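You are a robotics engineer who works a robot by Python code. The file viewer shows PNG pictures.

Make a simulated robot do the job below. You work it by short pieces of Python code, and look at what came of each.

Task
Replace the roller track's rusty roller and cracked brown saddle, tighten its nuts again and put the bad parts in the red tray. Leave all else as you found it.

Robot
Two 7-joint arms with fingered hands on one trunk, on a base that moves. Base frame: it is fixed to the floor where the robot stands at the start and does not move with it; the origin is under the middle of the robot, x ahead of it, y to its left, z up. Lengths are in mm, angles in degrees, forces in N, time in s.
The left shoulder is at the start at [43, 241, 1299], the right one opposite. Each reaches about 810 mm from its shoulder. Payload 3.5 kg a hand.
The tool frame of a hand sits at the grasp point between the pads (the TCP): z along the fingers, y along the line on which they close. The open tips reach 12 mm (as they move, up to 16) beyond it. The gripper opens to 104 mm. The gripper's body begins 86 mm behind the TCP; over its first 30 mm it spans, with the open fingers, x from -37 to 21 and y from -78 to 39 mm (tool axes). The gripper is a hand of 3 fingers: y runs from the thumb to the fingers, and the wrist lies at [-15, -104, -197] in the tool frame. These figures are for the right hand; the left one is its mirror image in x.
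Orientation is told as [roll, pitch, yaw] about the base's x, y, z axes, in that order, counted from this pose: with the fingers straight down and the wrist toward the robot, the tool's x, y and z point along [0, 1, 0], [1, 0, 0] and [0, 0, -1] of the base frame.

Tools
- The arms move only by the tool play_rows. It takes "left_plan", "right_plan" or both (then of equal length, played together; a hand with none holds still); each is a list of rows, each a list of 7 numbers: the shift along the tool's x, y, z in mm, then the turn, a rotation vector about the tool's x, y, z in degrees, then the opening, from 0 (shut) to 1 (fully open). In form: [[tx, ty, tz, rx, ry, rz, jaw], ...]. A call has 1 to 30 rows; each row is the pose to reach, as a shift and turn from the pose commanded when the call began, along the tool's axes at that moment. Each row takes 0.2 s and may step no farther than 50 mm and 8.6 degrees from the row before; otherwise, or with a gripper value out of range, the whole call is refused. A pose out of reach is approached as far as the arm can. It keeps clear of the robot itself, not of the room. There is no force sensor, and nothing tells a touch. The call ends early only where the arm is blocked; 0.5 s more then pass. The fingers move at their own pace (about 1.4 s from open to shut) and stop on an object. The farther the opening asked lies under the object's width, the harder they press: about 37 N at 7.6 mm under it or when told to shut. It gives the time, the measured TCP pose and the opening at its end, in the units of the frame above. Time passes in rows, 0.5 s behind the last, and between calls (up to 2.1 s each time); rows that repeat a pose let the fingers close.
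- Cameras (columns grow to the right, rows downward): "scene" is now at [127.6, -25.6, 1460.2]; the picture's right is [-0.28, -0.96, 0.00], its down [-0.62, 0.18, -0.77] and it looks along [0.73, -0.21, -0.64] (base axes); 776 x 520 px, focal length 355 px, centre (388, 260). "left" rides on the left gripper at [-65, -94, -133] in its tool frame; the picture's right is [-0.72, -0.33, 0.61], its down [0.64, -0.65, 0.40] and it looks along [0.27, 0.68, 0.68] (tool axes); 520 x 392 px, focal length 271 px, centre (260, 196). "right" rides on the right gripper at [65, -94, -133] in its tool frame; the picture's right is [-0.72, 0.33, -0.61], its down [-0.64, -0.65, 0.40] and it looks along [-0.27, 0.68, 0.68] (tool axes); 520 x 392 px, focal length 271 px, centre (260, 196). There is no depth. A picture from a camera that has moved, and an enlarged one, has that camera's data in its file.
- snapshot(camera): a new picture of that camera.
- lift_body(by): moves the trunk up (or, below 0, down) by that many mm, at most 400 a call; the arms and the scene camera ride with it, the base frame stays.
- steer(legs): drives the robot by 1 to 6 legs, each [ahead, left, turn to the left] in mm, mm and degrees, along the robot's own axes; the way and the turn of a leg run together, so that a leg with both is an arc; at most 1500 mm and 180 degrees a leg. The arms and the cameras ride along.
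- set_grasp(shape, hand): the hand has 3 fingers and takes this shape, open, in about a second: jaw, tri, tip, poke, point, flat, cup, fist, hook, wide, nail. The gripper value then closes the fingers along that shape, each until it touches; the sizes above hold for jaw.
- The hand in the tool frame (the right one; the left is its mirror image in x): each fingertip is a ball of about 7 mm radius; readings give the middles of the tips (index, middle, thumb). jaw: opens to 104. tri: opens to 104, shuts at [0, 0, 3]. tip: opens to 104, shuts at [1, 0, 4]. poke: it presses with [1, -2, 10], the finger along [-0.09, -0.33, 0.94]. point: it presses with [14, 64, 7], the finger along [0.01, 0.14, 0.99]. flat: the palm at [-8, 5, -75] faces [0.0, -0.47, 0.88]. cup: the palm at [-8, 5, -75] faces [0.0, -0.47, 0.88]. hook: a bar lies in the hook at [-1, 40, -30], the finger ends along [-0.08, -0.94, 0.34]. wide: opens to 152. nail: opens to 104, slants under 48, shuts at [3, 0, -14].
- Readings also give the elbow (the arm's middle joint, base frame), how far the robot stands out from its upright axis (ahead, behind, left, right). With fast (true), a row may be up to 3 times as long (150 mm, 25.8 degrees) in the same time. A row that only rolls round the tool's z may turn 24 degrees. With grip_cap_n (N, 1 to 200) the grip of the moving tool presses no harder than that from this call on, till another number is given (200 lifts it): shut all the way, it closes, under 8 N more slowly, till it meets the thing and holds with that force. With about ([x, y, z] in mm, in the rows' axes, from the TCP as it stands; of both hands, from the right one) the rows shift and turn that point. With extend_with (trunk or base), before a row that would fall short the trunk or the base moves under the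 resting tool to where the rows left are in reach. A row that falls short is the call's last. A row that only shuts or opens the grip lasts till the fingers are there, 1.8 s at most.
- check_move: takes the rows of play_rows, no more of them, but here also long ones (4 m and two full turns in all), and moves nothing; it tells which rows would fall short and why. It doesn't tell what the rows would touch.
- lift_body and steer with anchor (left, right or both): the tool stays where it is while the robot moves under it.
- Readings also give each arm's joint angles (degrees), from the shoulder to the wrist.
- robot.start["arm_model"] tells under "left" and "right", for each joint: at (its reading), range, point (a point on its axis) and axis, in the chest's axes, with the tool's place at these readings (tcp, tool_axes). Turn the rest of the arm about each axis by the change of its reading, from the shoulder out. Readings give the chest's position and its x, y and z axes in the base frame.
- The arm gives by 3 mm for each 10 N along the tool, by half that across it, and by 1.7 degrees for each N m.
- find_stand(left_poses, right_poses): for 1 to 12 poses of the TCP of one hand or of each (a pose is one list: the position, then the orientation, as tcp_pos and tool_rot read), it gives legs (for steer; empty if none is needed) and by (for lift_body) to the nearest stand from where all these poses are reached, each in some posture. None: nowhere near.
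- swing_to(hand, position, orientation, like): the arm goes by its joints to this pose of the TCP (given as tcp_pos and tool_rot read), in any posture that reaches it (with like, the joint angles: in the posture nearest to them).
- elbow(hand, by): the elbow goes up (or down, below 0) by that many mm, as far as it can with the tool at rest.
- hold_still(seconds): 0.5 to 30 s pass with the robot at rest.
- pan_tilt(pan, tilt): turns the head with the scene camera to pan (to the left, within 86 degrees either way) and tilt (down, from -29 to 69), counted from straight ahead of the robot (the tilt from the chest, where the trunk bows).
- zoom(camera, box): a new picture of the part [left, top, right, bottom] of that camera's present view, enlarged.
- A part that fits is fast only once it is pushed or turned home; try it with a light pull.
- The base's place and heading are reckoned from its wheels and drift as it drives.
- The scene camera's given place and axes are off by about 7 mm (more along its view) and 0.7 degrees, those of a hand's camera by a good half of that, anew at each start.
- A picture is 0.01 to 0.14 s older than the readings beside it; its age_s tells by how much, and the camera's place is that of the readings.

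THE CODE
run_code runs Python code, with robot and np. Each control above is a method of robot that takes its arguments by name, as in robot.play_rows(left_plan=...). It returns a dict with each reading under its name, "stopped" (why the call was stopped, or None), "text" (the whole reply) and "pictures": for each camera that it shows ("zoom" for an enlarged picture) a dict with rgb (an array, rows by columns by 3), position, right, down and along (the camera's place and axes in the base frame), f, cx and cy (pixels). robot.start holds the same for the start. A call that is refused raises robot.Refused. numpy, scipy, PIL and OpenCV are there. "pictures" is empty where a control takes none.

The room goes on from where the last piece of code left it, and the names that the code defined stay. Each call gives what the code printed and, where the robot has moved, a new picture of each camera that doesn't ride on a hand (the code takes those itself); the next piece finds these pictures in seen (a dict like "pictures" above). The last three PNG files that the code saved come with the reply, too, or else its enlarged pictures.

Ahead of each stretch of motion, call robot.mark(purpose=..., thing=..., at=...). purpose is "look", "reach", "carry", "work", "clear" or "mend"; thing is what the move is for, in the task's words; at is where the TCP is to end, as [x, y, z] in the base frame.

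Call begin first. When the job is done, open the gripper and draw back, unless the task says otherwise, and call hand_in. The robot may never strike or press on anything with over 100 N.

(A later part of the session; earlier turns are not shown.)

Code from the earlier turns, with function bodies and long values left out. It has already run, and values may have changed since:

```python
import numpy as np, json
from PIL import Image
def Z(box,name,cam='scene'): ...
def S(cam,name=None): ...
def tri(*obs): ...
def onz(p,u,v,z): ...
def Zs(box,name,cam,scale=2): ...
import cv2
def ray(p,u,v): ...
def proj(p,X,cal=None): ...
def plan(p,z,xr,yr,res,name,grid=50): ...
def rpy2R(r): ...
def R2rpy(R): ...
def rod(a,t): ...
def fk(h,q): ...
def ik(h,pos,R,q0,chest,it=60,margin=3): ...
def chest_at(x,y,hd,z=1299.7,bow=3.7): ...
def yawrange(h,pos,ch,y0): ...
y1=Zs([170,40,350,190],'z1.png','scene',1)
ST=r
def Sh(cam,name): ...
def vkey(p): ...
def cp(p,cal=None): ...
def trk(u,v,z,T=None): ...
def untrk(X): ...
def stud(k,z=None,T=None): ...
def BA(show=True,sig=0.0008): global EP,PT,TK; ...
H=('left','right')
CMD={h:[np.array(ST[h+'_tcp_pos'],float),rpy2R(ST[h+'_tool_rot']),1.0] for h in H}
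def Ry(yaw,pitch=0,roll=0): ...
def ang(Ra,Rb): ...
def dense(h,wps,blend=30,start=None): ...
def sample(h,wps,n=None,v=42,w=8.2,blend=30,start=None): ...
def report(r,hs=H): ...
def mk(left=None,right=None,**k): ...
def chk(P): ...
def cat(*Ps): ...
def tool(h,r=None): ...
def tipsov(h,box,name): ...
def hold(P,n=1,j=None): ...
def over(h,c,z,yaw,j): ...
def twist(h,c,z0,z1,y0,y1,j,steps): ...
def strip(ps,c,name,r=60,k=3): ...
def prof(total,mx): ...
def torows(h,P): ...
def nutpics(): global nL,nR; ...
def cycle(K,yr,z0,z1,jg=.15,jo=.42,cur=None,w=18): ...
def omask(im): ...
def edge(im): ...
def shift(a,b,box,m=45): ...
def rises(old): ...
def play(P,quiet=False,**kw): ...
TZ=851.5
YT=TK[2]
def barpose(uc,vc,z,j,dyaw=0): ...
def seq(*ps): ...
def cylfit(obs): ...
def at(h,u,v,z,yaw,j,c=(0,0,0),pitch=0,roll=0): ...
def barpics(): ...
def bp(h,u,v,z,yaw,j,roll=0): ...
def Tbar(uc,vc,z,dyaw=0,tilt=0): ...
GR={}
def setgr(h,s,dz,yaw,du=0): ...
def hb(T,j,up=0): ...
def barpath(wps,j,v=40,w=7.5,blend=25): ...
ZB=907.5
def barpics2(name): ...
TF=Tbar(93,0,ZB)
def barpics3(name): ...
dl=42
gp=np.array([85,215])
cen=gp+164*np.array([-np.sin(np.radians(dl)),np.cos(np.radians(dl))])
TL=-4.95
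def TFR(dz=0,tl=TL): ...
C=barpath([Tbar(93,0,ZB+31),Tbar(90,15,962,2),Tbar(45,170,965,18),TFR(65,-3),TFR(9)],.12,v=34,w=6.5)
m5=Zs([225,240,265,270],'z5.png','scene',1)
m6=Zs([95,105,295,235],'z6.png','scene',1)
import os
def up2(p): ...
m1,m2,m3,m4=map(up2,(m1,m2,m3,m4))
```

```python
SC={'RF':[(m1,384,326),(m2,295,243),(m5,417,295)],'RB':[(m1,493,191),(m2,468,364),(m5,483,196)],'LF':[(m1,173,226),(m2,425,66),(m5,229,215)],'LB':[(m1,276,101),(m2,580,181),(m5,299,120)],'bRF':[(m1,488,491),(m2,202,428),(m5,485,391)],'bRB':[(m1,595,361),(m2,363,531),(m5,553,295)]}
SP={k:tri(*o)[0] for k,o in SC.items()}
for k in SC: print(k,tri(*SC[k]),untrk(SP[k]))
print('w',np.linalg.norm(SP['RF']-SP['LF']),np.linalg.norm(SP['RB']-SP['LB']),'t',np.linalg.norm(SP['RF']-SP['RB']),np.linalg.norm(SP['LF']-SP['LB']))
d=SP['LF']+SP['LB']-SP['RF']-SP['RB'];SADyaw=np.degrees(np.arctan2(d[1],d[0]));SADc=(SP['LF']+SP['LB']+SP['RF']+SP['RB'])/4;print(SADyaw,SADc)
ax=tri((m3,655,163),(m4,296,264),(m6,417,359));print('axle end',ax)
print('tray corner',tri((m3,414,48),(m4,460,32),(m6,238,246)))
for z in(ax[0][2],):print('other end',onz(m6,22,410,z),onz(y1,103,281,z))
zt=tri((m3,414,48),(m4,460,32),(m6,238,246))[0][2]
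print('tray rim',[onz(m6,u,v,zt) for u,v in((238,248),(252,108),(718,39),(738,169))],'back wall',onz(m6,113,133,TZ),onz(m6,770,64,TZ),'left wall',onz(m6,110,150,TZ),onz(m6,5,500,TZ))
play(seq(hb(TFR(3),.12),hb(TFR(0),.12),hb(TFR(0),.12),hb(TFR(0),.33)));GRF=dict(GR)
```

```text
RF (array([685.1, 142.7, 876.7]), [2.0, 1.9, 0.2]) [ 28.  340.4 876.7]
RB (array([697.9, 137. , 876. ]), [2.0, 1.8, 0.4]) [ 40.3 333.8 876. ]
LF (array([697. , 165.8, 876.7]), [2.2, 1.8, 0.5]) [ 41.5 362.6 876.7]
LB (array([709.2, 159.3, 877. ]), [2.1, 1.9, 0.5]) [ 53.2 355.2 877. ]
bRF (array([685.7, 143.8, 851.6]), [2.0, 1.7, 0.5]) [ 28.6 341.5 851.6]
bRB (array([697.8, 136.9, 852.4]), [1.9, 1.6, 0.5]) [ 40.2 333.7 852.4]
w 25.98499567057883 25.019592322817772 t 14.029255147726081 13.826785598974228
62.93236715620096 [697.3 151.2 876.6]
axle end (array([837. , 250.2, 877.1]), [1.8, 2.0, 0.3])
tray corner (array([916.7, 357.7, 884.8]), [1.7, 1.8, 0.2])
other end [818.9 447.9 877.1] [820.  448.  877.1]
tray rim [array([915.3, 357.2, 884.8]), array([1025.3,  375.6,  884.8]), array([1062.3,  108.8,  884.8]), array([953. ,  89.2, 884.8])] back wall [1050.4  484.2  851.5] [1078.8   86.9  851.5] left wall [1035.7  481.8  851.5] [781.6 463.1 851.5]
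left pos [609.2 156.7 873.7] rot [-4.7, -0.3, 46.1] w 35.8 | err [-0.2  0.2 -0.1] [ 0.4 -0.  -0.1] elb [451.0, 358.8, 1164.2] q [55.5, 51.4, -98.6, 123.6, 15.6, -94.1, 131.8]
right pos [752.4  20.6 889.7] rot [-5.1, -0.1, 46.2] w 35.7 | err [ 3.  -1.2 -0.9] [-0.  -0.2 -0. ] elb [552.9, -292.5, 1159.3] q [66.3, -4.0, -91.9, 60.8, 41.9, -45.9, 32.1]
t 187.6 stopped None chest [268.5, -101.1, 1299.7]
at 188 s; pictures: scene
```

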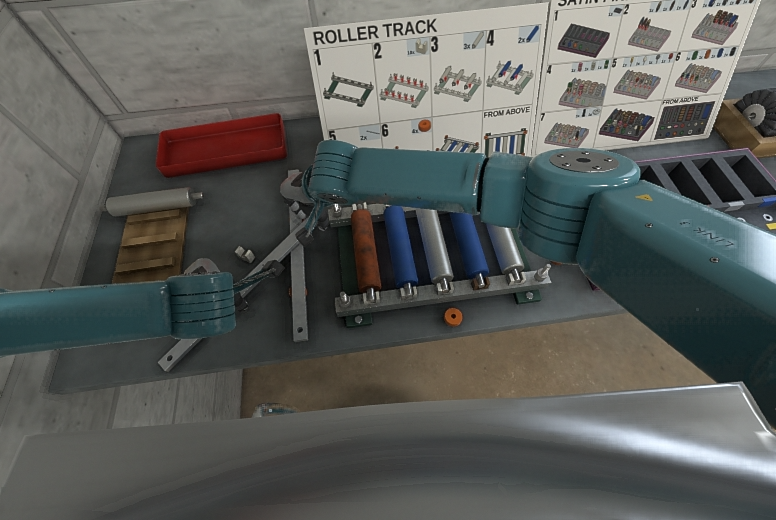

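```python
ZA=896.2
def RyP(yaw,pitch): return rod([0,0,1],np.radians(yaw))@rpy2R([0,-pitch,0])
TRc=np.array([989,233]);TRyaw=8.0
cands={'rusty':('left',trk(0,124,903),Ry(YT-90)),'rusty_up':('left',trk(0,124,960),Ry(YT-90)),
'blue':('right',trk(0,-62,903),Ry(YT+90)),'blue_up':('right',trk(0,-62,960),Ry(YT+90)),'blue_away':('right',trk(20,-240,985),Ry(YT+90)),
'pk4':('left',trk(-93,-62,902),Ry(YT-90)),'pk4_up':('left',trk(-93,-62,950),Ry(YT-90)),
'sad':('left',[697,151,875],Ry(SADyaw-180)),'sad63':('left',[697,151,875],Ry(SADyaw)),'new':('left',[828,349,884],Ry(5)),'new_up':('left',[828,349,950],Ry(5)),
'tray10':('left',[980,235,881],RyP(8,10)),'tray15':('left',[980,235,881],RyP(8,15)),'tray15up':('left',[980,235,925],RyP(8,15)),'traysad':('left',[985,130,875],RyP(-20,25))}
for z in(1300,1230,1190,1150):
    ch=(np.array([268,-100,z]),np.array(ST['chest axes']).T);print('chest',z)
    for n,(h,p,R) in cands.items():
        q,e=ik(h,p,R,np.array([65,35,-80,90,60,-60,0.]),ch,margin=2)
        P_=fk(h,q)[2];s=P_[1];w=P_[5];d=np.linalg.norm(w-s);a=(303**2-280**2+d*d)/(2*d);rad=np.sqrt(max(0,303**2-a*a));u=ch[1]@(w-s)/d
        ymax=(ch[0]+ch[1]@s)[1]+a*u[1]+rad*np.sqrt(1-u[1]**2)
        print('  ',n,round(e,1),q.round(),'elbow y at most',round(ymax) if h=='left' else '')
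```

```text
chest 1300
   rusty 0.0 [ 58.  28. -77.  89.  78. -53. -34.] elbow y at most 259
   rusty_up 0.0 [ 63.  30. -75.  96.  80. -58. -28.] elbow y at most 270
   blue 0.0 [ 53.  41. -66.  85.  94. -64. -65.] elbow y at most 
   blue_up 0.0 [ 58.  44. -65.  92.  96. -68. -58.] elbow y at most 
   blue_away 0.0 [ 59.  52. -54.  69. 105. -86. -85.] elbow y at most 
   pk4 0.0 [ 58.  -1. -86.  81.  58. -51.  -6.] elbow y at most 109
   pk4_up 0.0 [ 63.   0. -84.  87.  60. -57.  -2.] elbow y at most 114
   sad 0.0 [  56.   37.  -65.   60.  101.  -83. -104.] elbow y at most 310
   sad63 0.0 [  39.   32.  -61.   99.   12. -107.  112.] elbow y at most 297
   new 0.0 [ 56.  51. -68.  60.  62. -35.  20.] elbow y at most 362
   new_up 0.0 [ 61.  57. -68.  70.  62. -44.  23.] elbow y at most 383
   tray10 25.3 [ 67.  13. -68.  11.  56. -18.  17.] elbow y at most 188
   tray15 18.6 [ 66.  13. -65.  11.  48. -14.  21.] elbow y at most 188
   tray15up 2.6 [ 70.  14. -67.  11.  57. -19.  14.] elbow y at most 190
   traysad 25.7 [  67.   10. -111.   11.   30.   15.   70.] elbow y at most 172
chest 1230
   rusty 0.0 [ 64.  30. -74.  97.  80. -59. -27.] elbow y at most 272
   rusty_up 0.0 [ 69.  30. -71. 101.  84. -65. -23.] elbow y at most 278
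   blue 0.0 [ 59.  45. -64.  93.  96. -69. -57.] elbow y at most 
   blue_up 0.0 [ 64.  46. -62.  97.  99. -74. -52.] elbow y at most 
   blue_away 0.0 [ 65.  55. -53.  74. 107. -91. -79.] elbow y at most 
   pk4 0.0 [ 65.   0. -83.  89.  61. -59.  -1.] elbow y at most 115
   pk4_up 0.0 [ 70.   0. -80.  92.  65. -63.   2.] elbow y at most 117
   sad 0.0 [ 60.  42. -63.  71. 103. -88. -95.] elbow y at most 334
   sad63 0.0 [  55.   38.  -72.  108.   28. -113.  120.] elbow y at most 312
   new 0.0 [ 62.  57. -68.  71.  62. -44.  23.] elbow y at most 384
   new_up 0.0 [ 68.  61. -67.  76.  64. -53.  23.] elbow y at most 395
   tray10 3.6 [ 75.  14. -71.  11.  65. -27.  10.] elbow y at most 191
   tray15 0.0 [ 70.  21. -71.  28.  47. -26.  30.] elbow y at most 228
   tray15up 0.0 [ 72.  27. -68.  40.  42. -35.  34.] elbow y at most 258
   traysad 0.1 [  78.   13. -133.   19.   40.   17.   82.] elbow y at most 194
chest 1190
   rusty 0.0 [ 67.  30. -72. 100.  83. -63. -24.] elbow y at most 277
   rusty_up 0.0 [ 73.  30. -69. 102.  86. -68. -20.] elbow y at most 281
   blue 0.0 [ 63.  46. -63.  96.  98. -72. -53.] elbow y at most 
   blue_up 0.0 [ 68.  46. -60.  98. 101. -78. -48.] elbow y at most 
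   blue_away 0.0 [ 70.  55. -52.  75. 108. -95. -75.] elbow y at most 
   pk4 0.0 [ 69.   0. -80.  92.  64. -62.   2.] elbow y at most 117
   pk4_up 0.0 [ 76.   0. -79.  94.  69. -64.   5.] elbow y at most 117
   sad 0.0 [ 64.  45. -64.  76. 106. -90. -91.] elbow y at most 343
   sad63 0.0 [  69.   41.  -82.  111.   40. -113.  127.] elbow y at most 317
   new 0.0 [ 65.  60. -67.  75.  63. -49.  23.] elbow y at most 391
   new_up 0.0 [ 72.  62. -65.  78.  66. -58.  22.] elbow y at most 398
   tray10 0.0 [ 76.  22. -72.  28.  56. -36.  22.] elbow y at most 229
   tray15 0.0 [ 72.  27. -68.  39.  43. -34.  34.] elbow y at most 256
   tray15up 0.0 [ 75.  30. -67.  46.  43. -41.  34.] elbow y at most 273
   traysad 0.0 [ 65.  22. -57.  37.  81. -22. -27.] elbow y at most 240
chest 1150
   rusty 0.0 [ 71.  30. -70. 102.  85. -67. -21.] elbow y at most 280
   rusty_up 0.0 [ 77.  30. -66. 103.  89. -72. -18.] elbow y at most 281
   blue 0.0 [ 66.  46. -61.  98. 100. -76. -50.] elbow y at most 
   blue_up 0.0 [ 72.  46. -58.  99. 103. -82. -45.] elbow y at most 
   blue_away 0.0 [  74.   54.  -51.   74.  109. -100.  -72.] elbow y at most 
   pk4 0.0 [ 73.  -0. -78.  94.  67. -66.   4.] elbow y at most 117
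   pk4_up 0.0 [ 78.  -1. -75.  95.  72. -69.   6.] elbow y at most 118
   sad 0.0 [ 69.  47. -65.  78. 110. -92. -88.] elbow y at most 349
   sad63 0.0 [  80.   42.  -88.  114.   50. -113.  130.] elbow y at most 321
   new 0.0 [ 69.  61. -66.  77.  65. -55.  23.] elbow y at most 396
   new_up 0.0 [ 76.  62. -64.  79.  67. -64.  21.] elbow y at most 399
   tray10 0.0 [ 78.  26. -70.  36.  53. -42.  26.] elbow y at most 250
   tray15 0.0 [ 74.  30. -67.  46.  43. -40.  34.] elbow y at most 272
   tray15up 0.0 [ 78.  32. -67.  50.  45. -46.  33.] elbow y at most 282
   traysad 0.0 [ 69.  26. -62.  46.  74. -24. -12.] elbow y at most 260
at 188 s; pictures: none, as the robot has not moved
```

```python
def elbmax(PL,chz=None):
    c=np.array(ST['chest position'],float);Rc=np.array(ST['chest axes']).T
    if chz:c[2]=chz
    s=c+Rc@[20,240.5,0];out=[]
    for p,R,_ in PL:
        w=p+R@[15,-104,-197];d=np.linalg.norm(w-s);u=(w-s)/d;a=(303**2-280**2+d*d)/(2*d);rad=np.sqrt(max(0,303**2-a*a))
        out.append(int(s[1]+a*u[1]+rad*np.sqrt(1-u[1]**2)))
    return out
up=hb(TFR(0),.33,55)
WL=[up['left'],at('left',-25,240,985,30,.4),at('left',0,124,1040,YT-90,.45)]
WR=[up['right'],at('right',50,60,1000,60,.4),at('right',0,-62,1040,YT+90,.45)]
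P=mk(left=WL,right=WR);print(elbmax(P['left']));chk(P)
print([round(float(np.linalg.norm(a[0]-b[0]))) for a,b in zip(P['left'],P['right'])])
cams=lambda h,p:p[0]+p[1]@[-65 if h=='left' else 65,-94,-133]
print([round(float(np.linalg.norm(cams('left',a)-cams('right',b)))) for a,b in zip(P['left'],P['right'])])
```

```text
[365, 363, 339, 311, 291, 290, 293, 299, 305, 310, 315, 318, 319, 318, 316, 311, 304, 295, 284, 278]
20 rows: every row is in reach
left fingertips at the last pose, as now bent (base frame): [[668.0, -99.0, 1036.0], [686.0, -98.0, 1037.0], [672.0, -50.0, 1038.0]]
right fingertips at the last pose, as now bent (base frame): [[679.0, -237.0, 1036.0], [696.0, -236.0, 1036.0], [689.0, -285.0, 1038.0]]
[195, 185, 158, 138, 124, 122, 123, 126, 131, 137, 143, 149, 153, 157, 162, 167, 172, 177, 183, 186]
[66, 61, 47, 45, 50, 55, 67, 86, 110, 135, 163, 193, 220, 246, 272, 297, 321, 344, 365, 374]
at 188 s; pictures: scene
```

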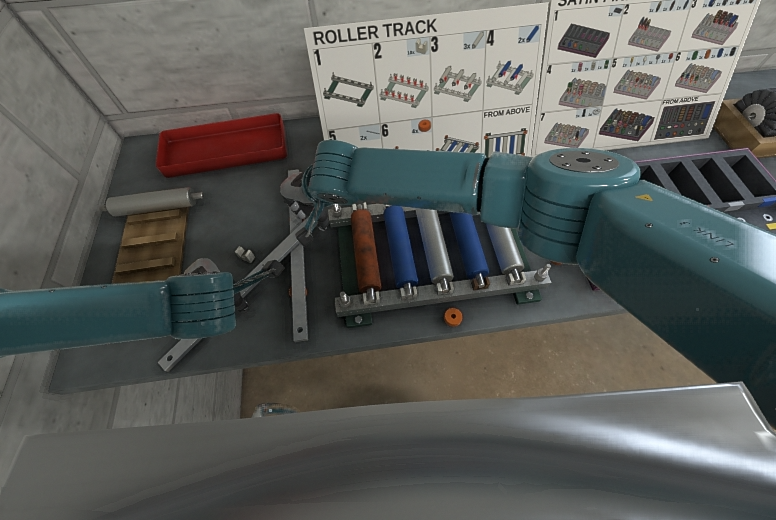

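```python
def own(h,W,start=None,**k): return sample(h,W,sample(h,W,start=start,**k),start=start,**k)
def pad(P):
    n=max(len(v) for v in P.values());return {h:v+[v[-1]]*(n-len(v)) for h,v in P.items()}
def gaps(P):
    print('tcp',[round(float(np.linalg.norm(a[0]-b[0]))) for a,b in zip(P['left'],P['right'])])
    print('cam',[round(float(np.linalg.norm(cams('left',a)-cams('right',b)))) for a,b in zip(P['left'],P['right'])])
WL=[up['left'],at('left',-28,275,985,25,.4),at('left',0,124,1040,YT-90,.45)]
P=pad({'left':own('left',WL),'right':own('right',WR,v=46)});gaps(P);print(elbmax(P['left']))
assert min(np.linalg.norm(cams('left',a)-cams('right',b)) for a,b in zip(P['left'],P['right']))>60 and max(elbmax(P['left']))<372
robot.mark(purpose='reach',thing='rusty roller',at=[float(x) for x in trk(0,124,903)])
play(P)
def lift(by):
    global ST
    old=ST;r=robot.lift_body(by=by);ST=r
    for h in H:
        d=np.array(r[h+'_tcp_pos'])-np.array(old[h+'_tcp_pos']);print(h,'moved',d.round(1))
        CMD[h][0]=CMD[h][0]+[0,0,by]
    report(r);print(r['chest axes'])
lift(-100)
l10=Sh('left','l.png');r10=Sh('right','r.png')
```

```text
tcp [195, 197, 196, 198, 214, 232, 246, 261, 278, 280, 268, 257, 246, 235, 224, 213, 202, 191, 186]
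cam [65, 75, 93, 116, 156, 204, 247, 291, 334, 356, 360, 365, 368, 372, 374, 375, 376, 375, 374]
[364, 366, 349, 332, 327, 327, 330, 333, 335, 336, 336, 335, 332, 326, 319, 310, 299, 285, 278]
left pos [ 673.9  -74.4 1040.6] rot [0.0, 0.3, -85.7] w 45.4 | err [ 1.7  1.2 -0.2] [0.3 0.  0.1] elb [556.6, 274.4, 1278.7] q [90.4, 32.3, -97.1, 101.5, 98.6, -47.0, -22.1]
right pos [ 687.4 -260.8 1040.4] rot [-0.2, 0.0, 93.9] w 47.1 | err [ 1.7  0.6 -0.4] [ 0.  -0.2 -0.3] elb [502.0, -551.5, 1238.7] q [77.0, 48.9, -78.2, 97.5, 107.6, -65.8, -52.8]
t 192.0 stopped None chest [267.6, -100.4, 1299.0]
left moved [  -1.7   -1.1 -100.4]
right moved [-1.100e+00 -1.000e-01 -1.003e+02]
left pos [672.2 -75.5 940.2] rot [0.2, 0.2, -85.5] w 45.4 | err [-0.   0.1 -0.6] [ 0.2 -0.2  0.3] elb [560.8, 277.3, 1085.5] q [70.5, 31.6, -67.8, 107.9, 80.3, -67.9, -17.1]
right pos [ 686.3 -260.9  940.1] rot [0.2, -0.1, 94.1] w 47.1 | err [ 0.6  0.5 -0.7] [ 0.1  0.2 -0.1] elb [501.4, -540.4, 1070.6] q [59.2, 45.4, -49.3, 104.0, 93.9, -80.5, -46.5]
t 193.8 stopped None chest [291.3, -100.6, 1201.0]
[[0.9913, 0.0006, -0.1315], [-0.0007, 1.0, 0.0], [0.1315, 0.0001, 0.9913]]
at 194 s; pictures: scene, l.png, r.png
```

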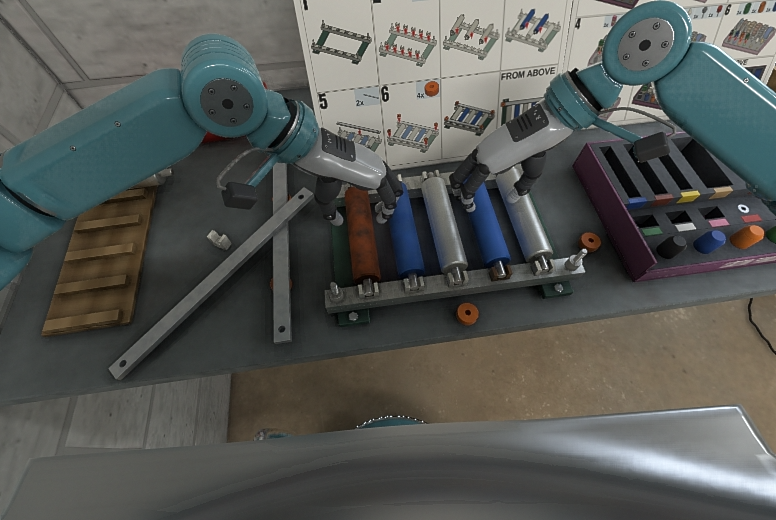

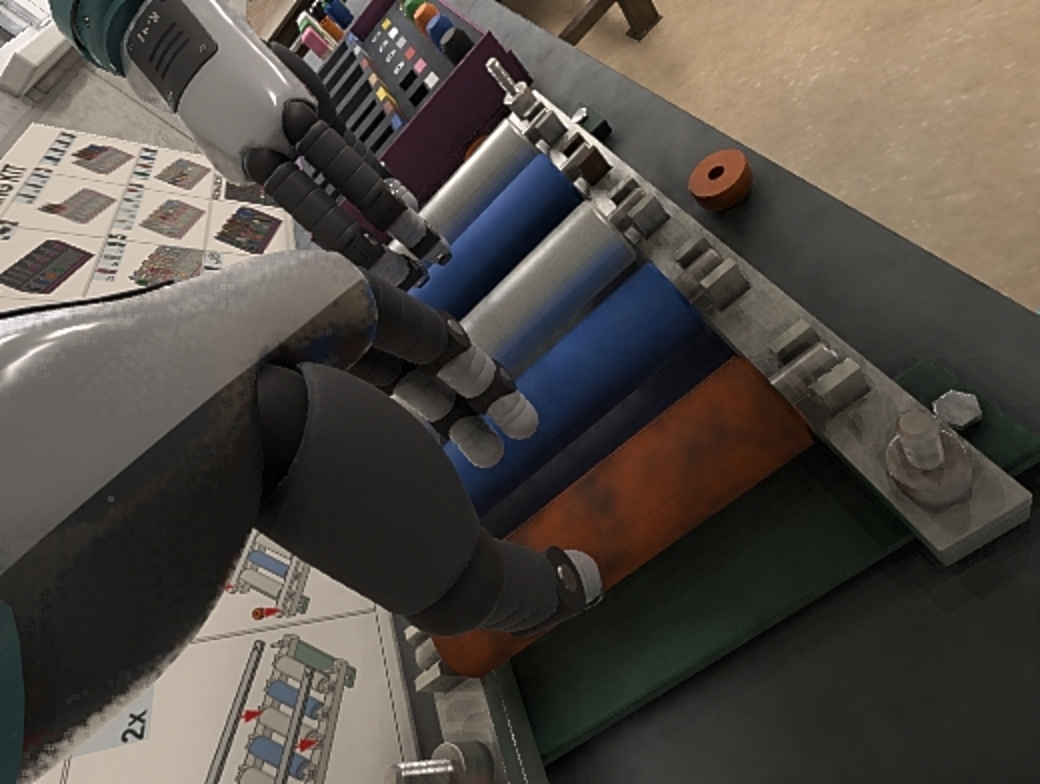

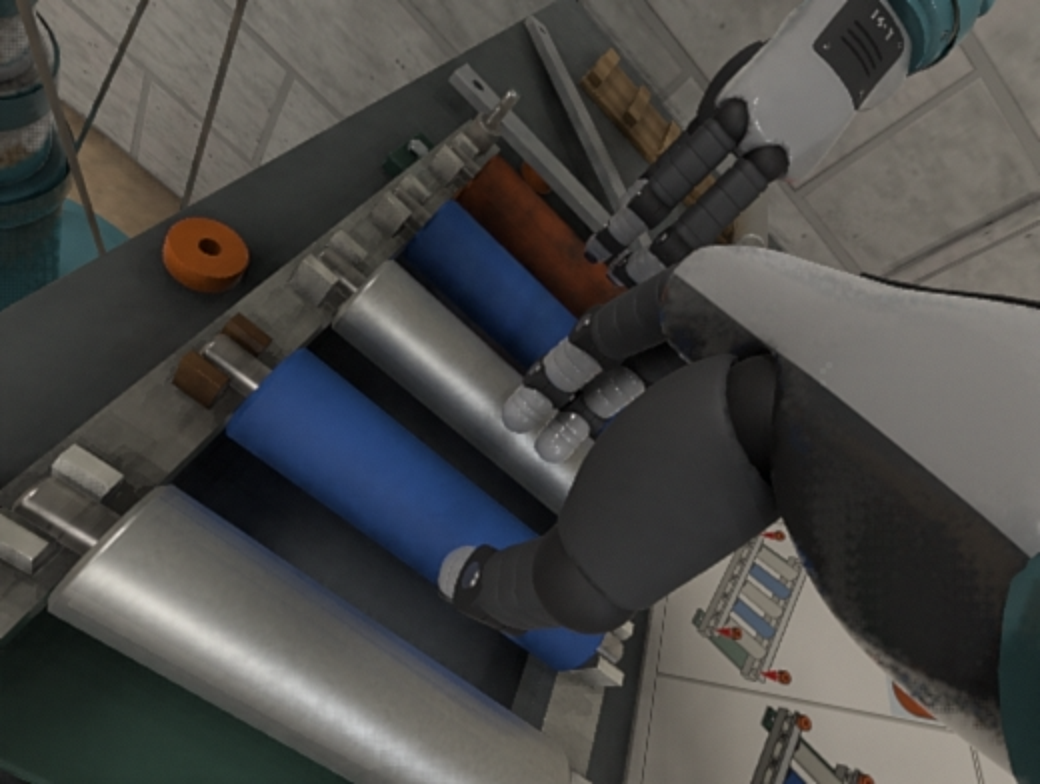

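```python
s3=seen['scene'];s3['cam']='scene'
n1=Zs([95,335,175,390],'z1.png','scene',1);n2=Zs([315,265,395,320],'z2.png','scene',1);n3=Zs([470,240,590,300],'z3.png','scene',1);n4=Zs([270,175,330,215],'z4.png','scene',1)
n5=Zs([375,150,495,250],'z5.png','left',1.5 if False else 1);n6=Zs([70,140,170,225],'z6.png','right',1)
for i in range(1,7): os.remove(f'z{i}.png')
n5,n6=up2(n5),up2(n6)
Image.fromarray(np.hstack([n1['rgb'],n4['rgb']])).save('a.png');Image.fromarray(np.hstack([n2['rgb'],n3['rgb']])).save('b.png');Image.fromarray(np.hstack([n5['rgb'],n6['rgb']])).save('c.png')
print(proj(n2,stud('NL')),proj(n3,stud('NR'))+[776,0],proj(n5,stud('NL')))
```

```text
[179.06122237 185.10671299] [1517.39922465  136.05994847] [508.21057691 352.91427146]
at 194 s; pictures: a.png, b.png, c.png
```

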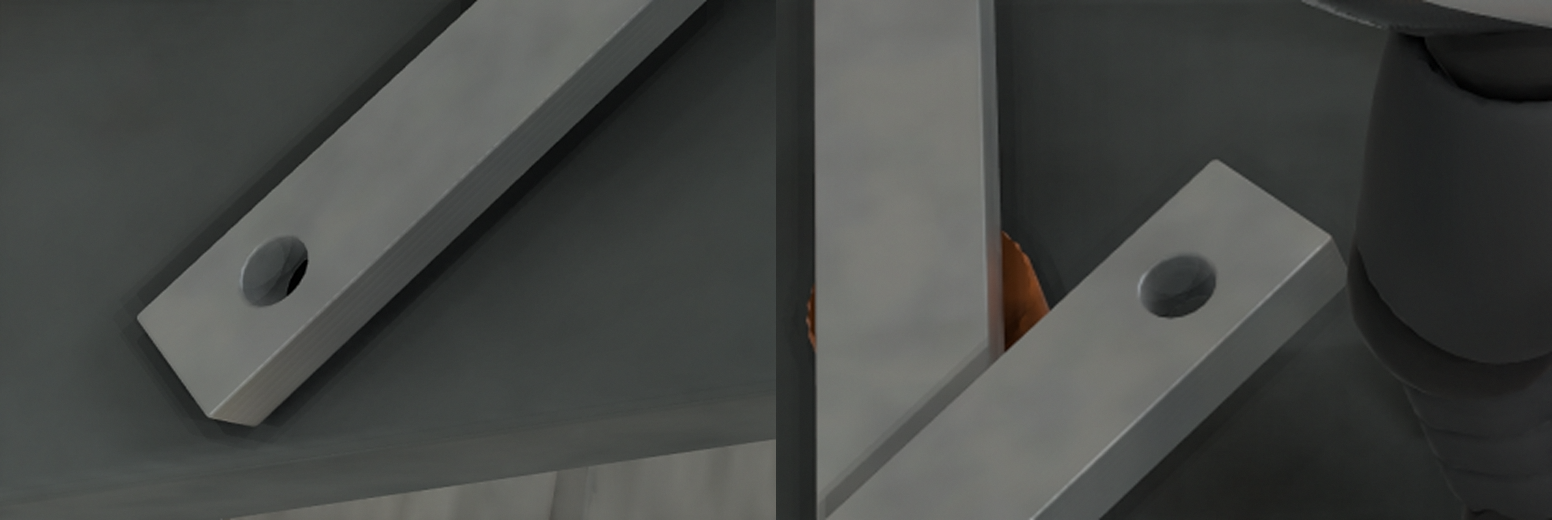

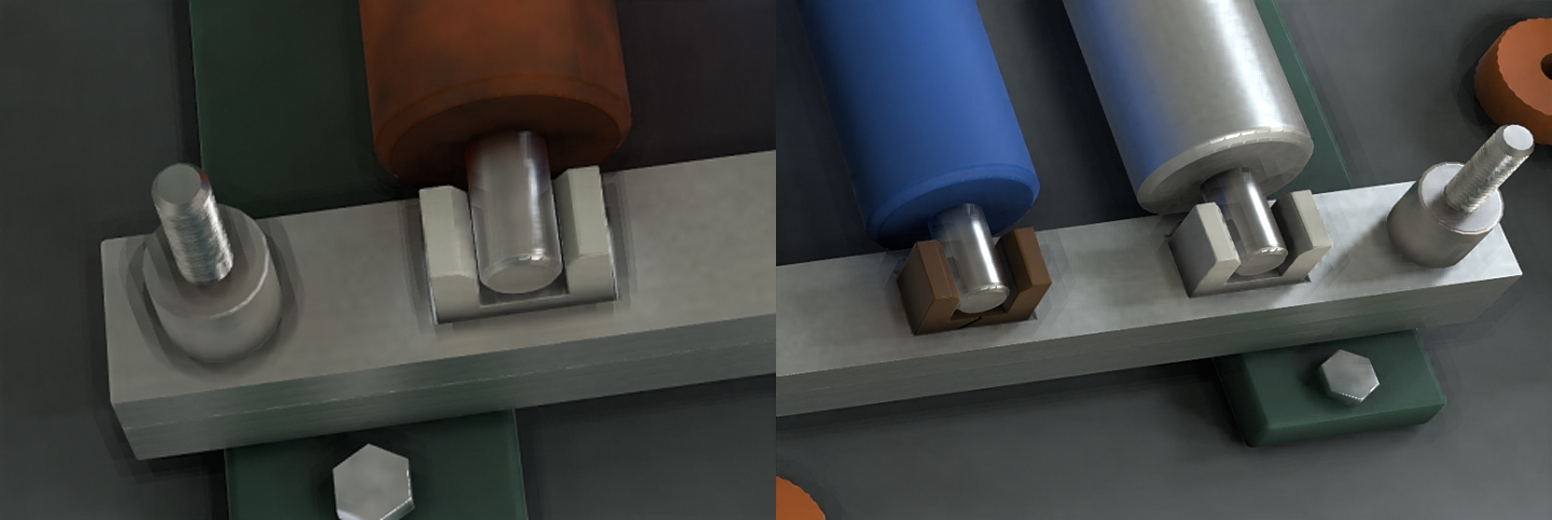

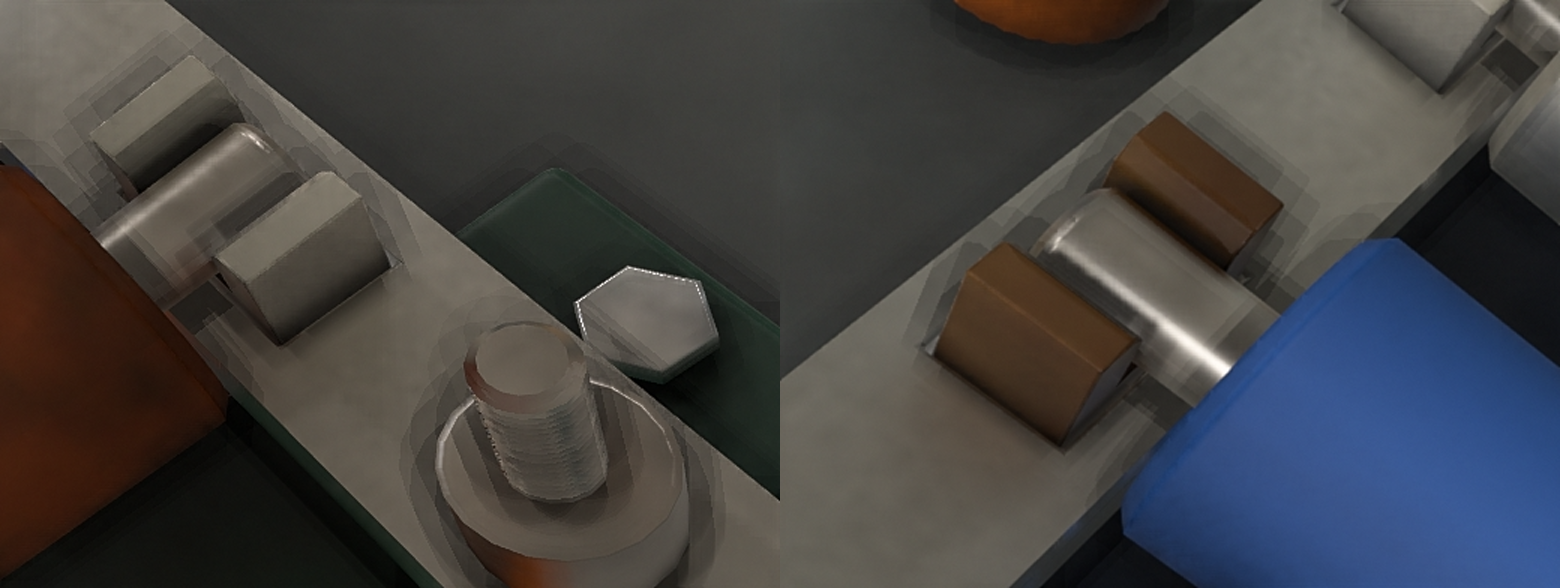

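```python
OFF={'left':np.array([.8,.7,-.8]),'right':np.array([1.1,.6,-.8])}
YL=YT-90;RC={'left':(1.2,.5,6.5),'right':(-1.2,.5,6.5)}
def rl(h,u,v,z,j,dy=0,pitch=0,c=None):
    R=RyP((YT-90 if h=='left' else YT+90)+dy,pitch);return [trk(u,v,z)-R@np.array(c if c is not None else RC[h],float)-OFF[h],R,j]
play({'left':[rl('left',0,124,ZA+d,.42) for d in(24,10,2,0)]+[rl('left',0,124,ZA,.25)]},grip_cap_n=200)
print(ST['left_fingertips']);E0=Sh('left','l.png');E0pose=tool('left')
robot.mark(purpose='carry',thing='rusty roller to the red tray',at=[980,235,881])
play({'left':[rl('left',0,124,ZA+d,.25) for d in(3,10,22,40,55)]})
E1=Sh('left','l2.png');print(ST['left_fingertips'])
```

```text
left pos [672.6 -75.2 902.7] rot [0.1, 0.2, -85.4] w 27.1 | err [ 1.5  0.3 -0.8] [ 0.2 -0.1  0.4] elb [545.4, 273.5, 1068.3] q [66.6, 31.6, -69.7, 106.1, 77.3, -64.5, -19.6]
t 196.2 stopped None chest [291.8, -100.6, 1200.8]
[[-6.7, 21.2, 3.5], [9.6, 21.5, 4.1], [-1.2, -23.3, 2.7]]
left pos [672.4 -74.1 956.7] rot [0.1, 0.3, -85.5] w 24.1 | err [ 1.3  1.4 -1.8] [ 0.3 -0.1  0.3] elb [560.0, 273.9, 1089.6] q [71.8, 31.5, -66.3, 108.7, 81.4, -69.8, -15.9]
t 197.8 stopped None chest [291.8, -100.6, 1200.8]
[[-5.5, 19.3, 3.6], [11.1, 19.8, 4.6], [-0.4, -20.3, 3.2]]
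at 198 s; pictures: scene, l.png, l2.png
```

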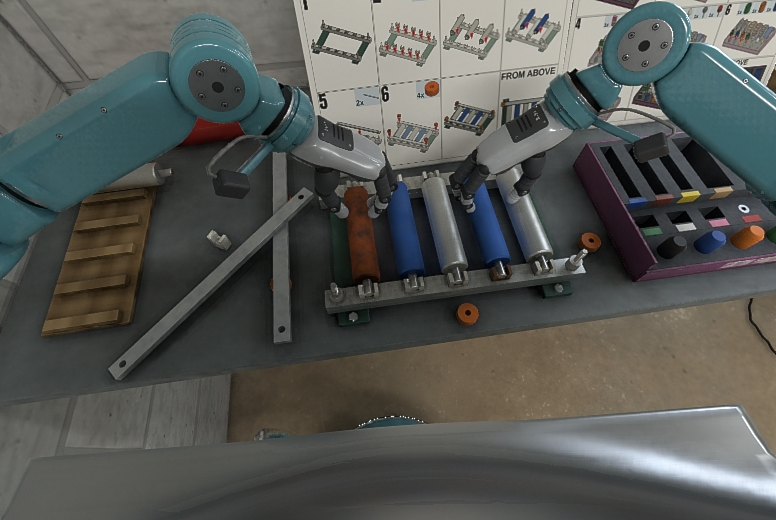

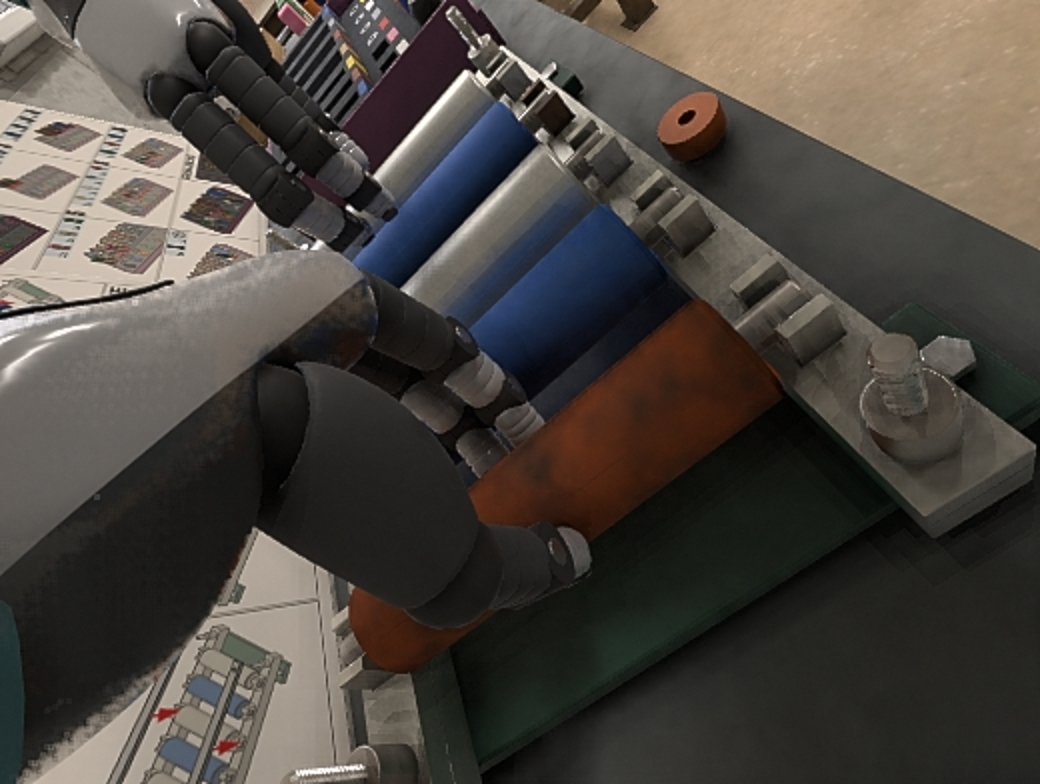

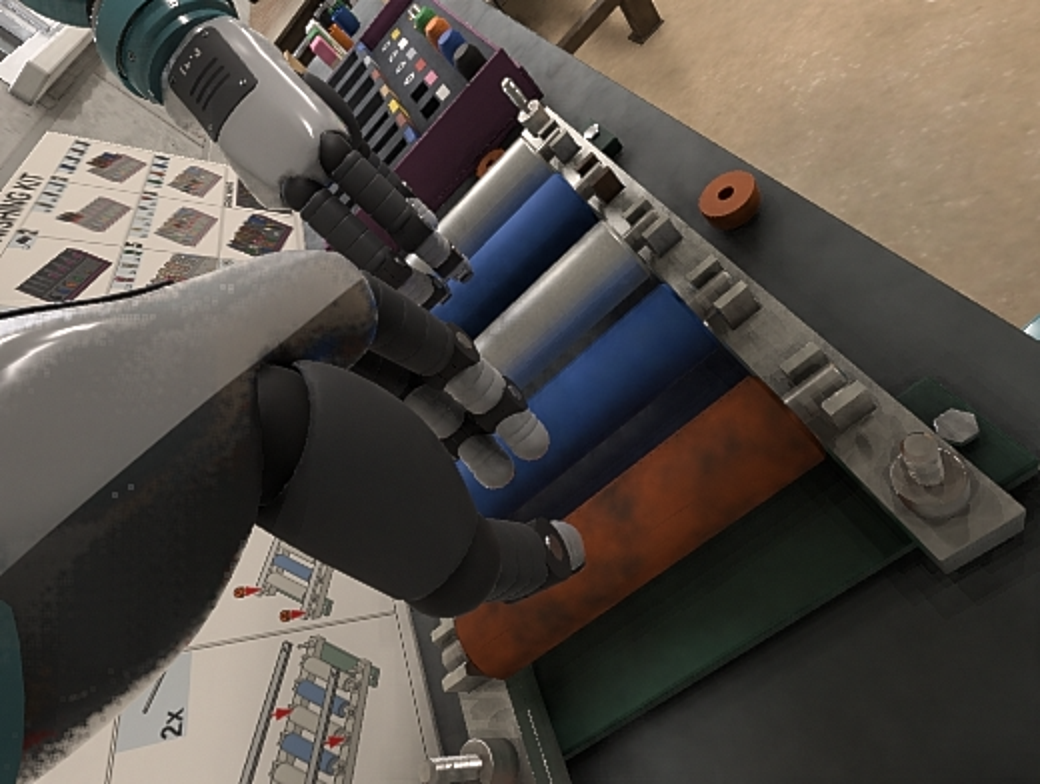

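```python
ZA=895.0;RC={'left':(1.2,.5,2.5),'right':(-1.2,.5,2.5)}
robot.mark(purpose='mend',thing='rusty roller: grip it lower',at=[float(x) for x in trk(0,124,897)])
play({'left':[rl('left',0,124.5,ZA+d,j,0,p) for d,j,p in((55,.35,3),(42,.44,7),(24,.44,10),(10,.44,10),(2,.44,10),(0,.44,10))]+[rl('left',0,124.5,ZA,0,0,10)]})
print(ST['left_fingertips']);E0=Sh('left','l.png');E0pose=tool('left')
play({'left':[rl('left',0,124.5,ZA+d,0,0,10) for d in(1.5,4,6)]})
E1=Sh('left','l2.png');print(ST['left_fingertips'])
```

```text
left pos [672.8 -72.1 897.1] rot [0.1, -9.7, -85.7] w 27.3 | err [ 1.8  2.5 -1.1] [ 0.3 -0.1  0.1] elb [522.7, 297.3, 1046.2] q [59.2, 35.9, -65.0, 106.9, 81.6, -56.2, -28.8]
t 200.5 stopped None chest [291.8, -100.6, 1200.8]
[[-4.6, 23.2, 3.1], [10.1, 23.4, 3.8], [-0.3, -23.6, 2.7]]
left pos [670.8 -75.1 902.4] rot [0.1, -9.7, -85.7] w 26.9 | err [-0.2 -0.5 -1.8] [ 0.3 -0.1  0.1] elb [521.0, 297.1, 1046.6] q [59.7, 35.9, -64.7, 107.4, 81.7, -56.6, -28.1]
t 201.5 stopped None chest [292.5, -101.3, 1199.4]
[[-4.2, 23.3, 4.2], [10.1, 23.4, 3.8], [-0.3, -23.6, 2.7]]
at 202 s; pictures: scene, l.png, l2.png
```

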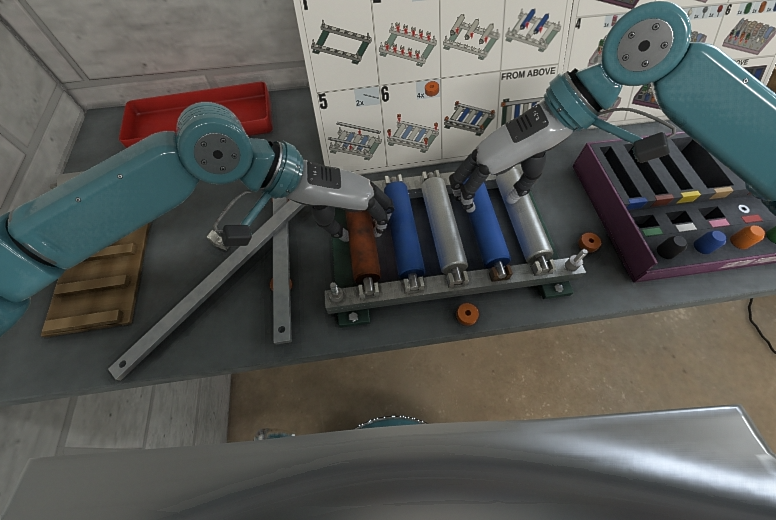

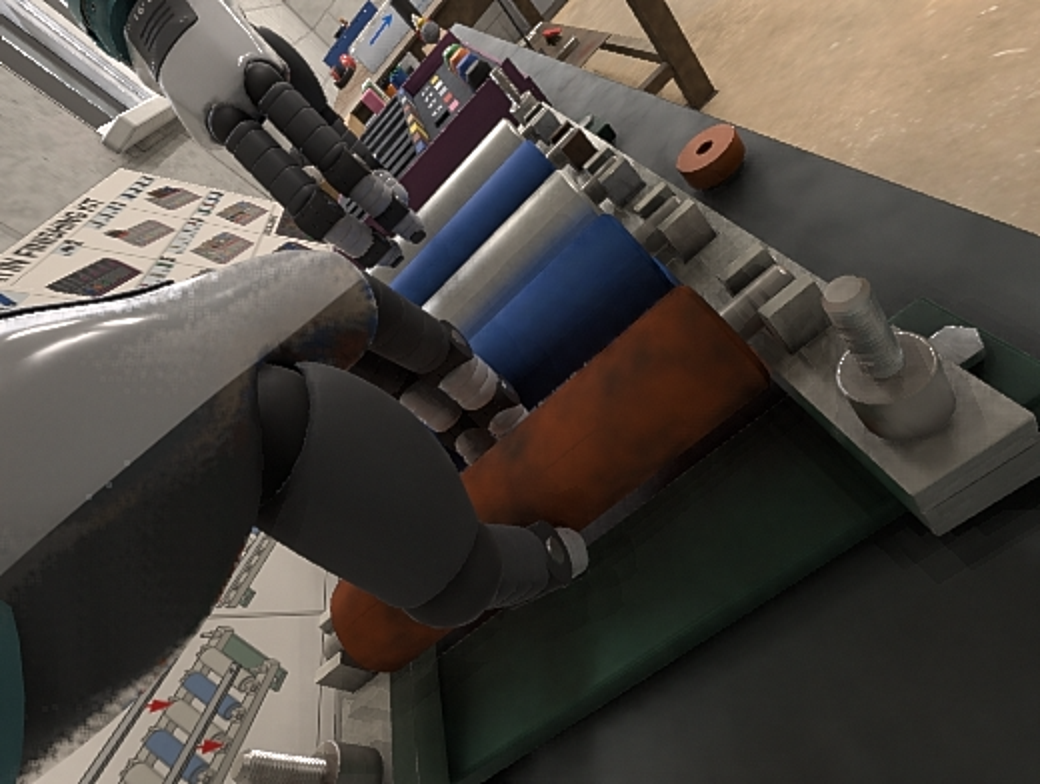

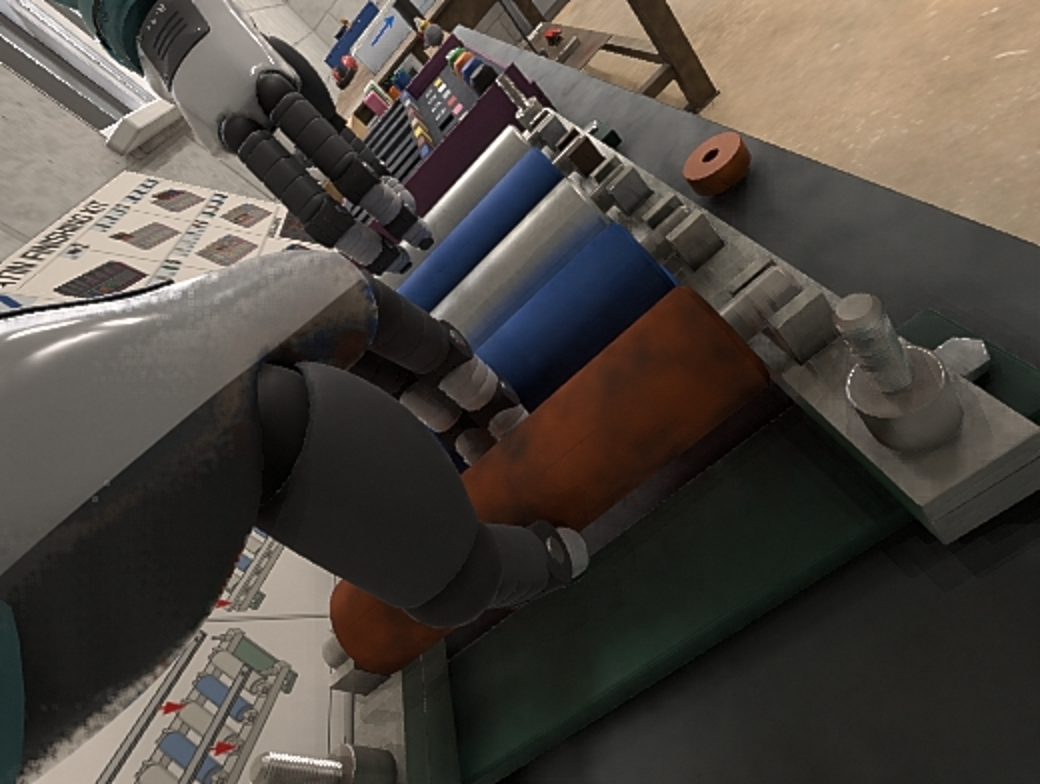

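```python
def rw(h,p,yaw,pitch,j,c=None):
    R=RyP(yaw,pitch);return [np.array(p,float)-R@np.array(c if c is not None else RC[h],float)-OFF[h],R,j]
TRp=np.array([989,240.])
WL=[rl('left',0,124.5,962,0,0,10),rl('left',120,290,975,0,50,8),rw('left',[*TRp,945],8,6,0),rw('left',[*TRp,882],8,6,0)]
P={'left':own('left',WL,v=34,w=7)};print(elbmax(P['left']));chk(cat(P,{'left':[rw('left',[*TRp,873],8,6,0)]}))
robot.mark(purpose='carry',thing='rusty roller to the red tray',at=[989,240,877])
play(P)
E2=Sh('left','l.png');Zs([110,70,290,170],'z1.png','scene',1);print(ST['left_fingertips'])
```

```text
[311, 317, 333, 347, 358, 368, 375, 381, 384, 382, 375, 366, 355, 340, 322, 296, 264, 249, 242]
20 rows: every row is in reach
left fingertips at the last pose, as now bent (base frame): [[1012.0, 238.0, 875.0], [1010.0, 253.0, 875.0], [966.0, 235.0, 871.0]]
left pos [988.6 239.4 884.7] rot [0.1, -6.0, 7.9] w 26.5 | err [ 1.   1.4 -0.5] [ 0.1  0.  -0.1] elb [583.0, 235.0, 1103.7] q [75.5, 22.6, -54.7, 32.6, 45.0, -44.6, 18.0]
t 205.8 stopped None chest [292.8, -99.8, 1199.9]
[[-4.2, 23.3, 4.2], [10.1, 23.4, 3.8], [1.2, -22.9, 3.2]]
at 206 s; pictures: scene, l.png, z1.png
```

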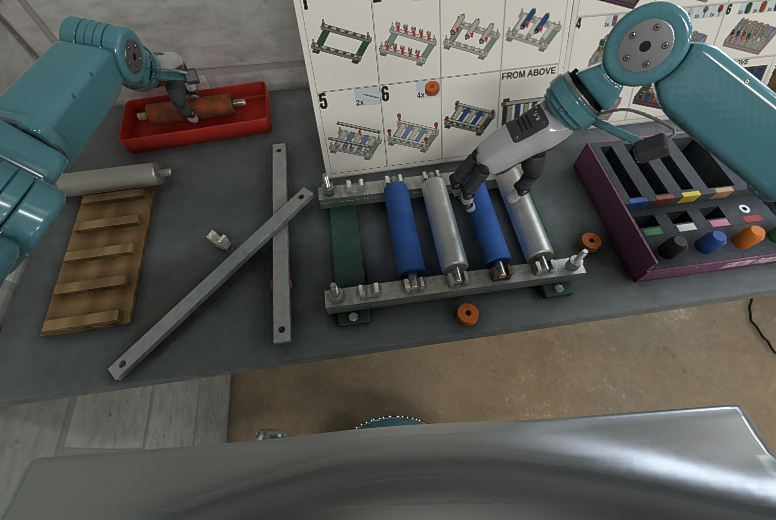

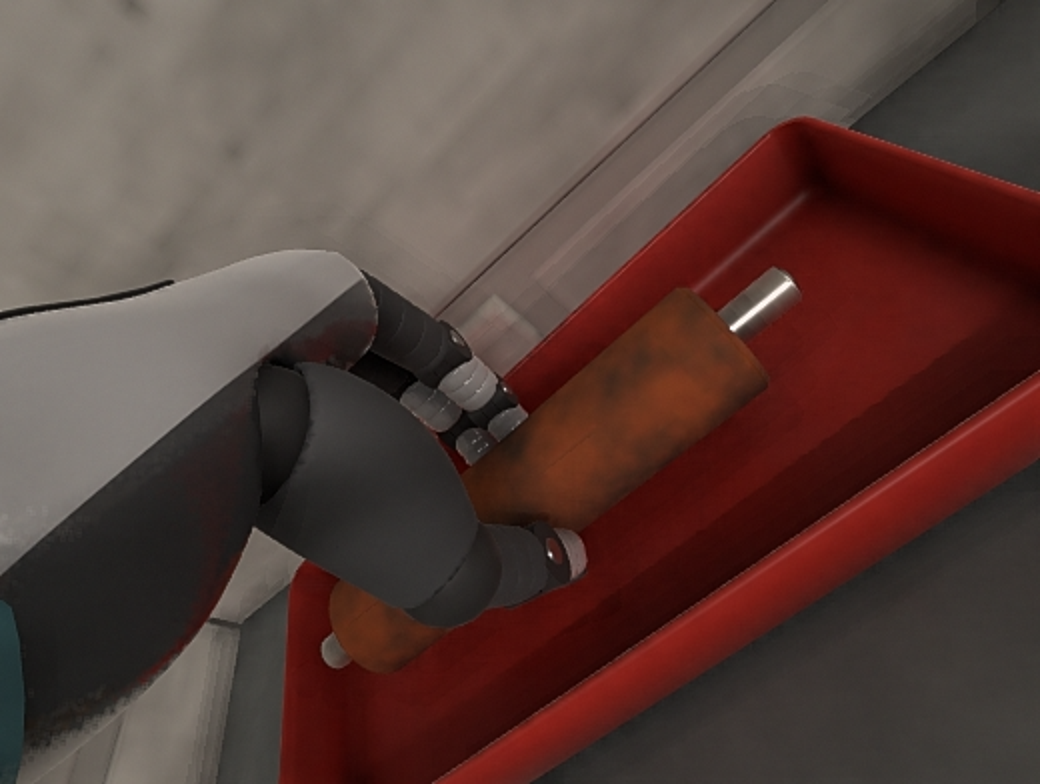

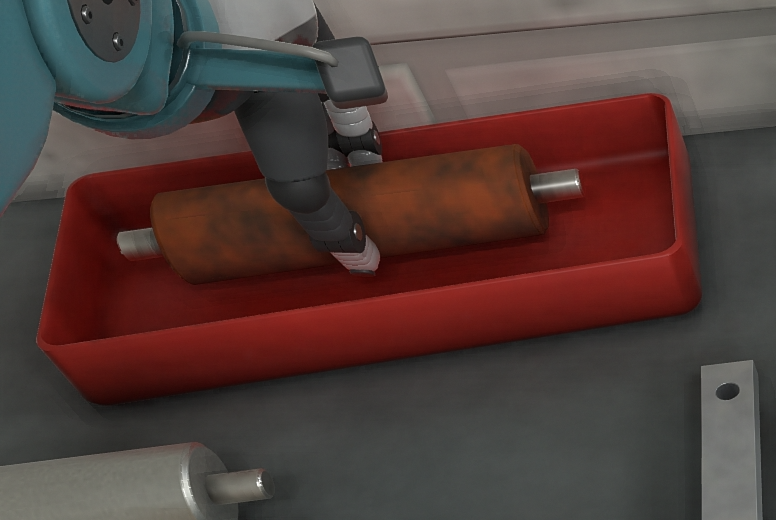

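```python
play({'left':[rw('left',[*TRp,z],8,6,0) for z in(876,873.5,873.5)]+[rw('left',[*TRp,873.5],8,6,.42)]})
robot.mark(purpose='reach',thing='blue roller over the cracked saddle',at=[float(x) for x in trk(0,-62,897)])
WL=[rw('left',[*TRp,940],8,6,.42),at('left',150,260,975,-30,.4),at('left',20,130,975,-70,.38)]
PL=own('left',WL,v=42,w=8)
PR=[rl('right',0,-62,ZA+d,.42,0,p) for d,p in((36,1),(24,3),(12,4),(4,4),(0,4),(0,4))]
P=pad({'left':PL,'right':PR});print(elbmax(PL));gaps(P)
play(P)
play({'right':[rl('right',0,-62,ZA,0,0,4)]});print(ST['right_fingertips'])
F0=Sh('right','r.png');F0pose=tool('right')
robot.mark(purpose='carry',thing='blue roller out of the way',at=[float(x) for x in trk(0,-250,990)])
play({'right':[rl('right',0,-62,ZA+d,0,0,4) for d in(1.5,5,10,16)]})
F1=Sh('right','r2.png');print(ST['right_fingertips'])
```

```text
left pos [988.9 240.5 875.4] rot [0.1, -6.0, 7.9] w 44.7 | err [ 1.3  2.5 -1.3] [ 0.1  0.  -0.1] elb [586.3, 229.9, 1101.5] q [75.4, 21.5, -54.5, 30.1, 45.3, -42.9, 16.8]
t 207.8 stopped None chest [292.4, -99.9, 1200.0]
[249, 270, 298, 316, 328, 335, 339, 340, 338, 333, 326, 316, 303, 296]
tcp [586, 578, 545, 509, 474, 438, 404, 369, 336, 306, 276, 247, 220, 209]
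cam [586, 583, 559, 533, 509, 487, 466, 448, 432, 419, 407, 395, 383, 378]
left pos [692.4 -68.3 974. ] rot [0.3, 0.0, -69.9] w 39.7 | err [ 0.6  0.1 -1.8] [ 0.1 -0.3  0.1] elb [558.3, 277.0, 1087.5] q [70.5, 31.7, -62.0, 111.7, 71.5, -72.6, 1.1]
right pos [ 685.6 -261.7  898.4] rot [-0.4, -4.1, 94.2] w 43.4 | err [1.  0.3 0.1] [ 0.1 -0.4 -0. ] elb [484.1, -543.3, 1052.6] q [52.6, 46.0, -48.7, 101.2, 94.3, -74.8, -54.3]
t 211.1 stopped None chest [292.2, -100.9, 1200.1]
right pos [ 686.8 -261.1  897.4] rot [-0.4, -3.8, 94.1] w 29.2 | err [ 2.2  0.9 -0.9] [-0.2 -0.4 -0.1] elb [485.0, -541.9, 1052.3] q [52.6, 45.9, -48.8, 101.2, 94.1, -74.8, -54.2]
t 212.5 stopped None chest [292.5, -100.8, 1200.1]
[[5.1, 23.5, 4.0], [-10.8, 23.4, 3.9], [0.5, -23.1, 2.7]]
right pos [ 684.9 -261.4  912.5] rot [-0.5, -3.9, 94.0] w 27.9 | err [ 0.3  0.6 -1.8] [-0.1 -0.5 -0.3] elb [487.1, -544.7, 1059.7] q [54.0, 46.3, -48.1, 102.4, 94.9, -76.2, -52.4]
t 213.7 stopped None chest [292.6, -101.0, 1200.1]
[[5.2, 23.7, 4.6], [-10.8, 23.4, 3.9], [0.1, -22.3, 3.0]]
at 214 s; pictures: scene, r.png, r2.png
```

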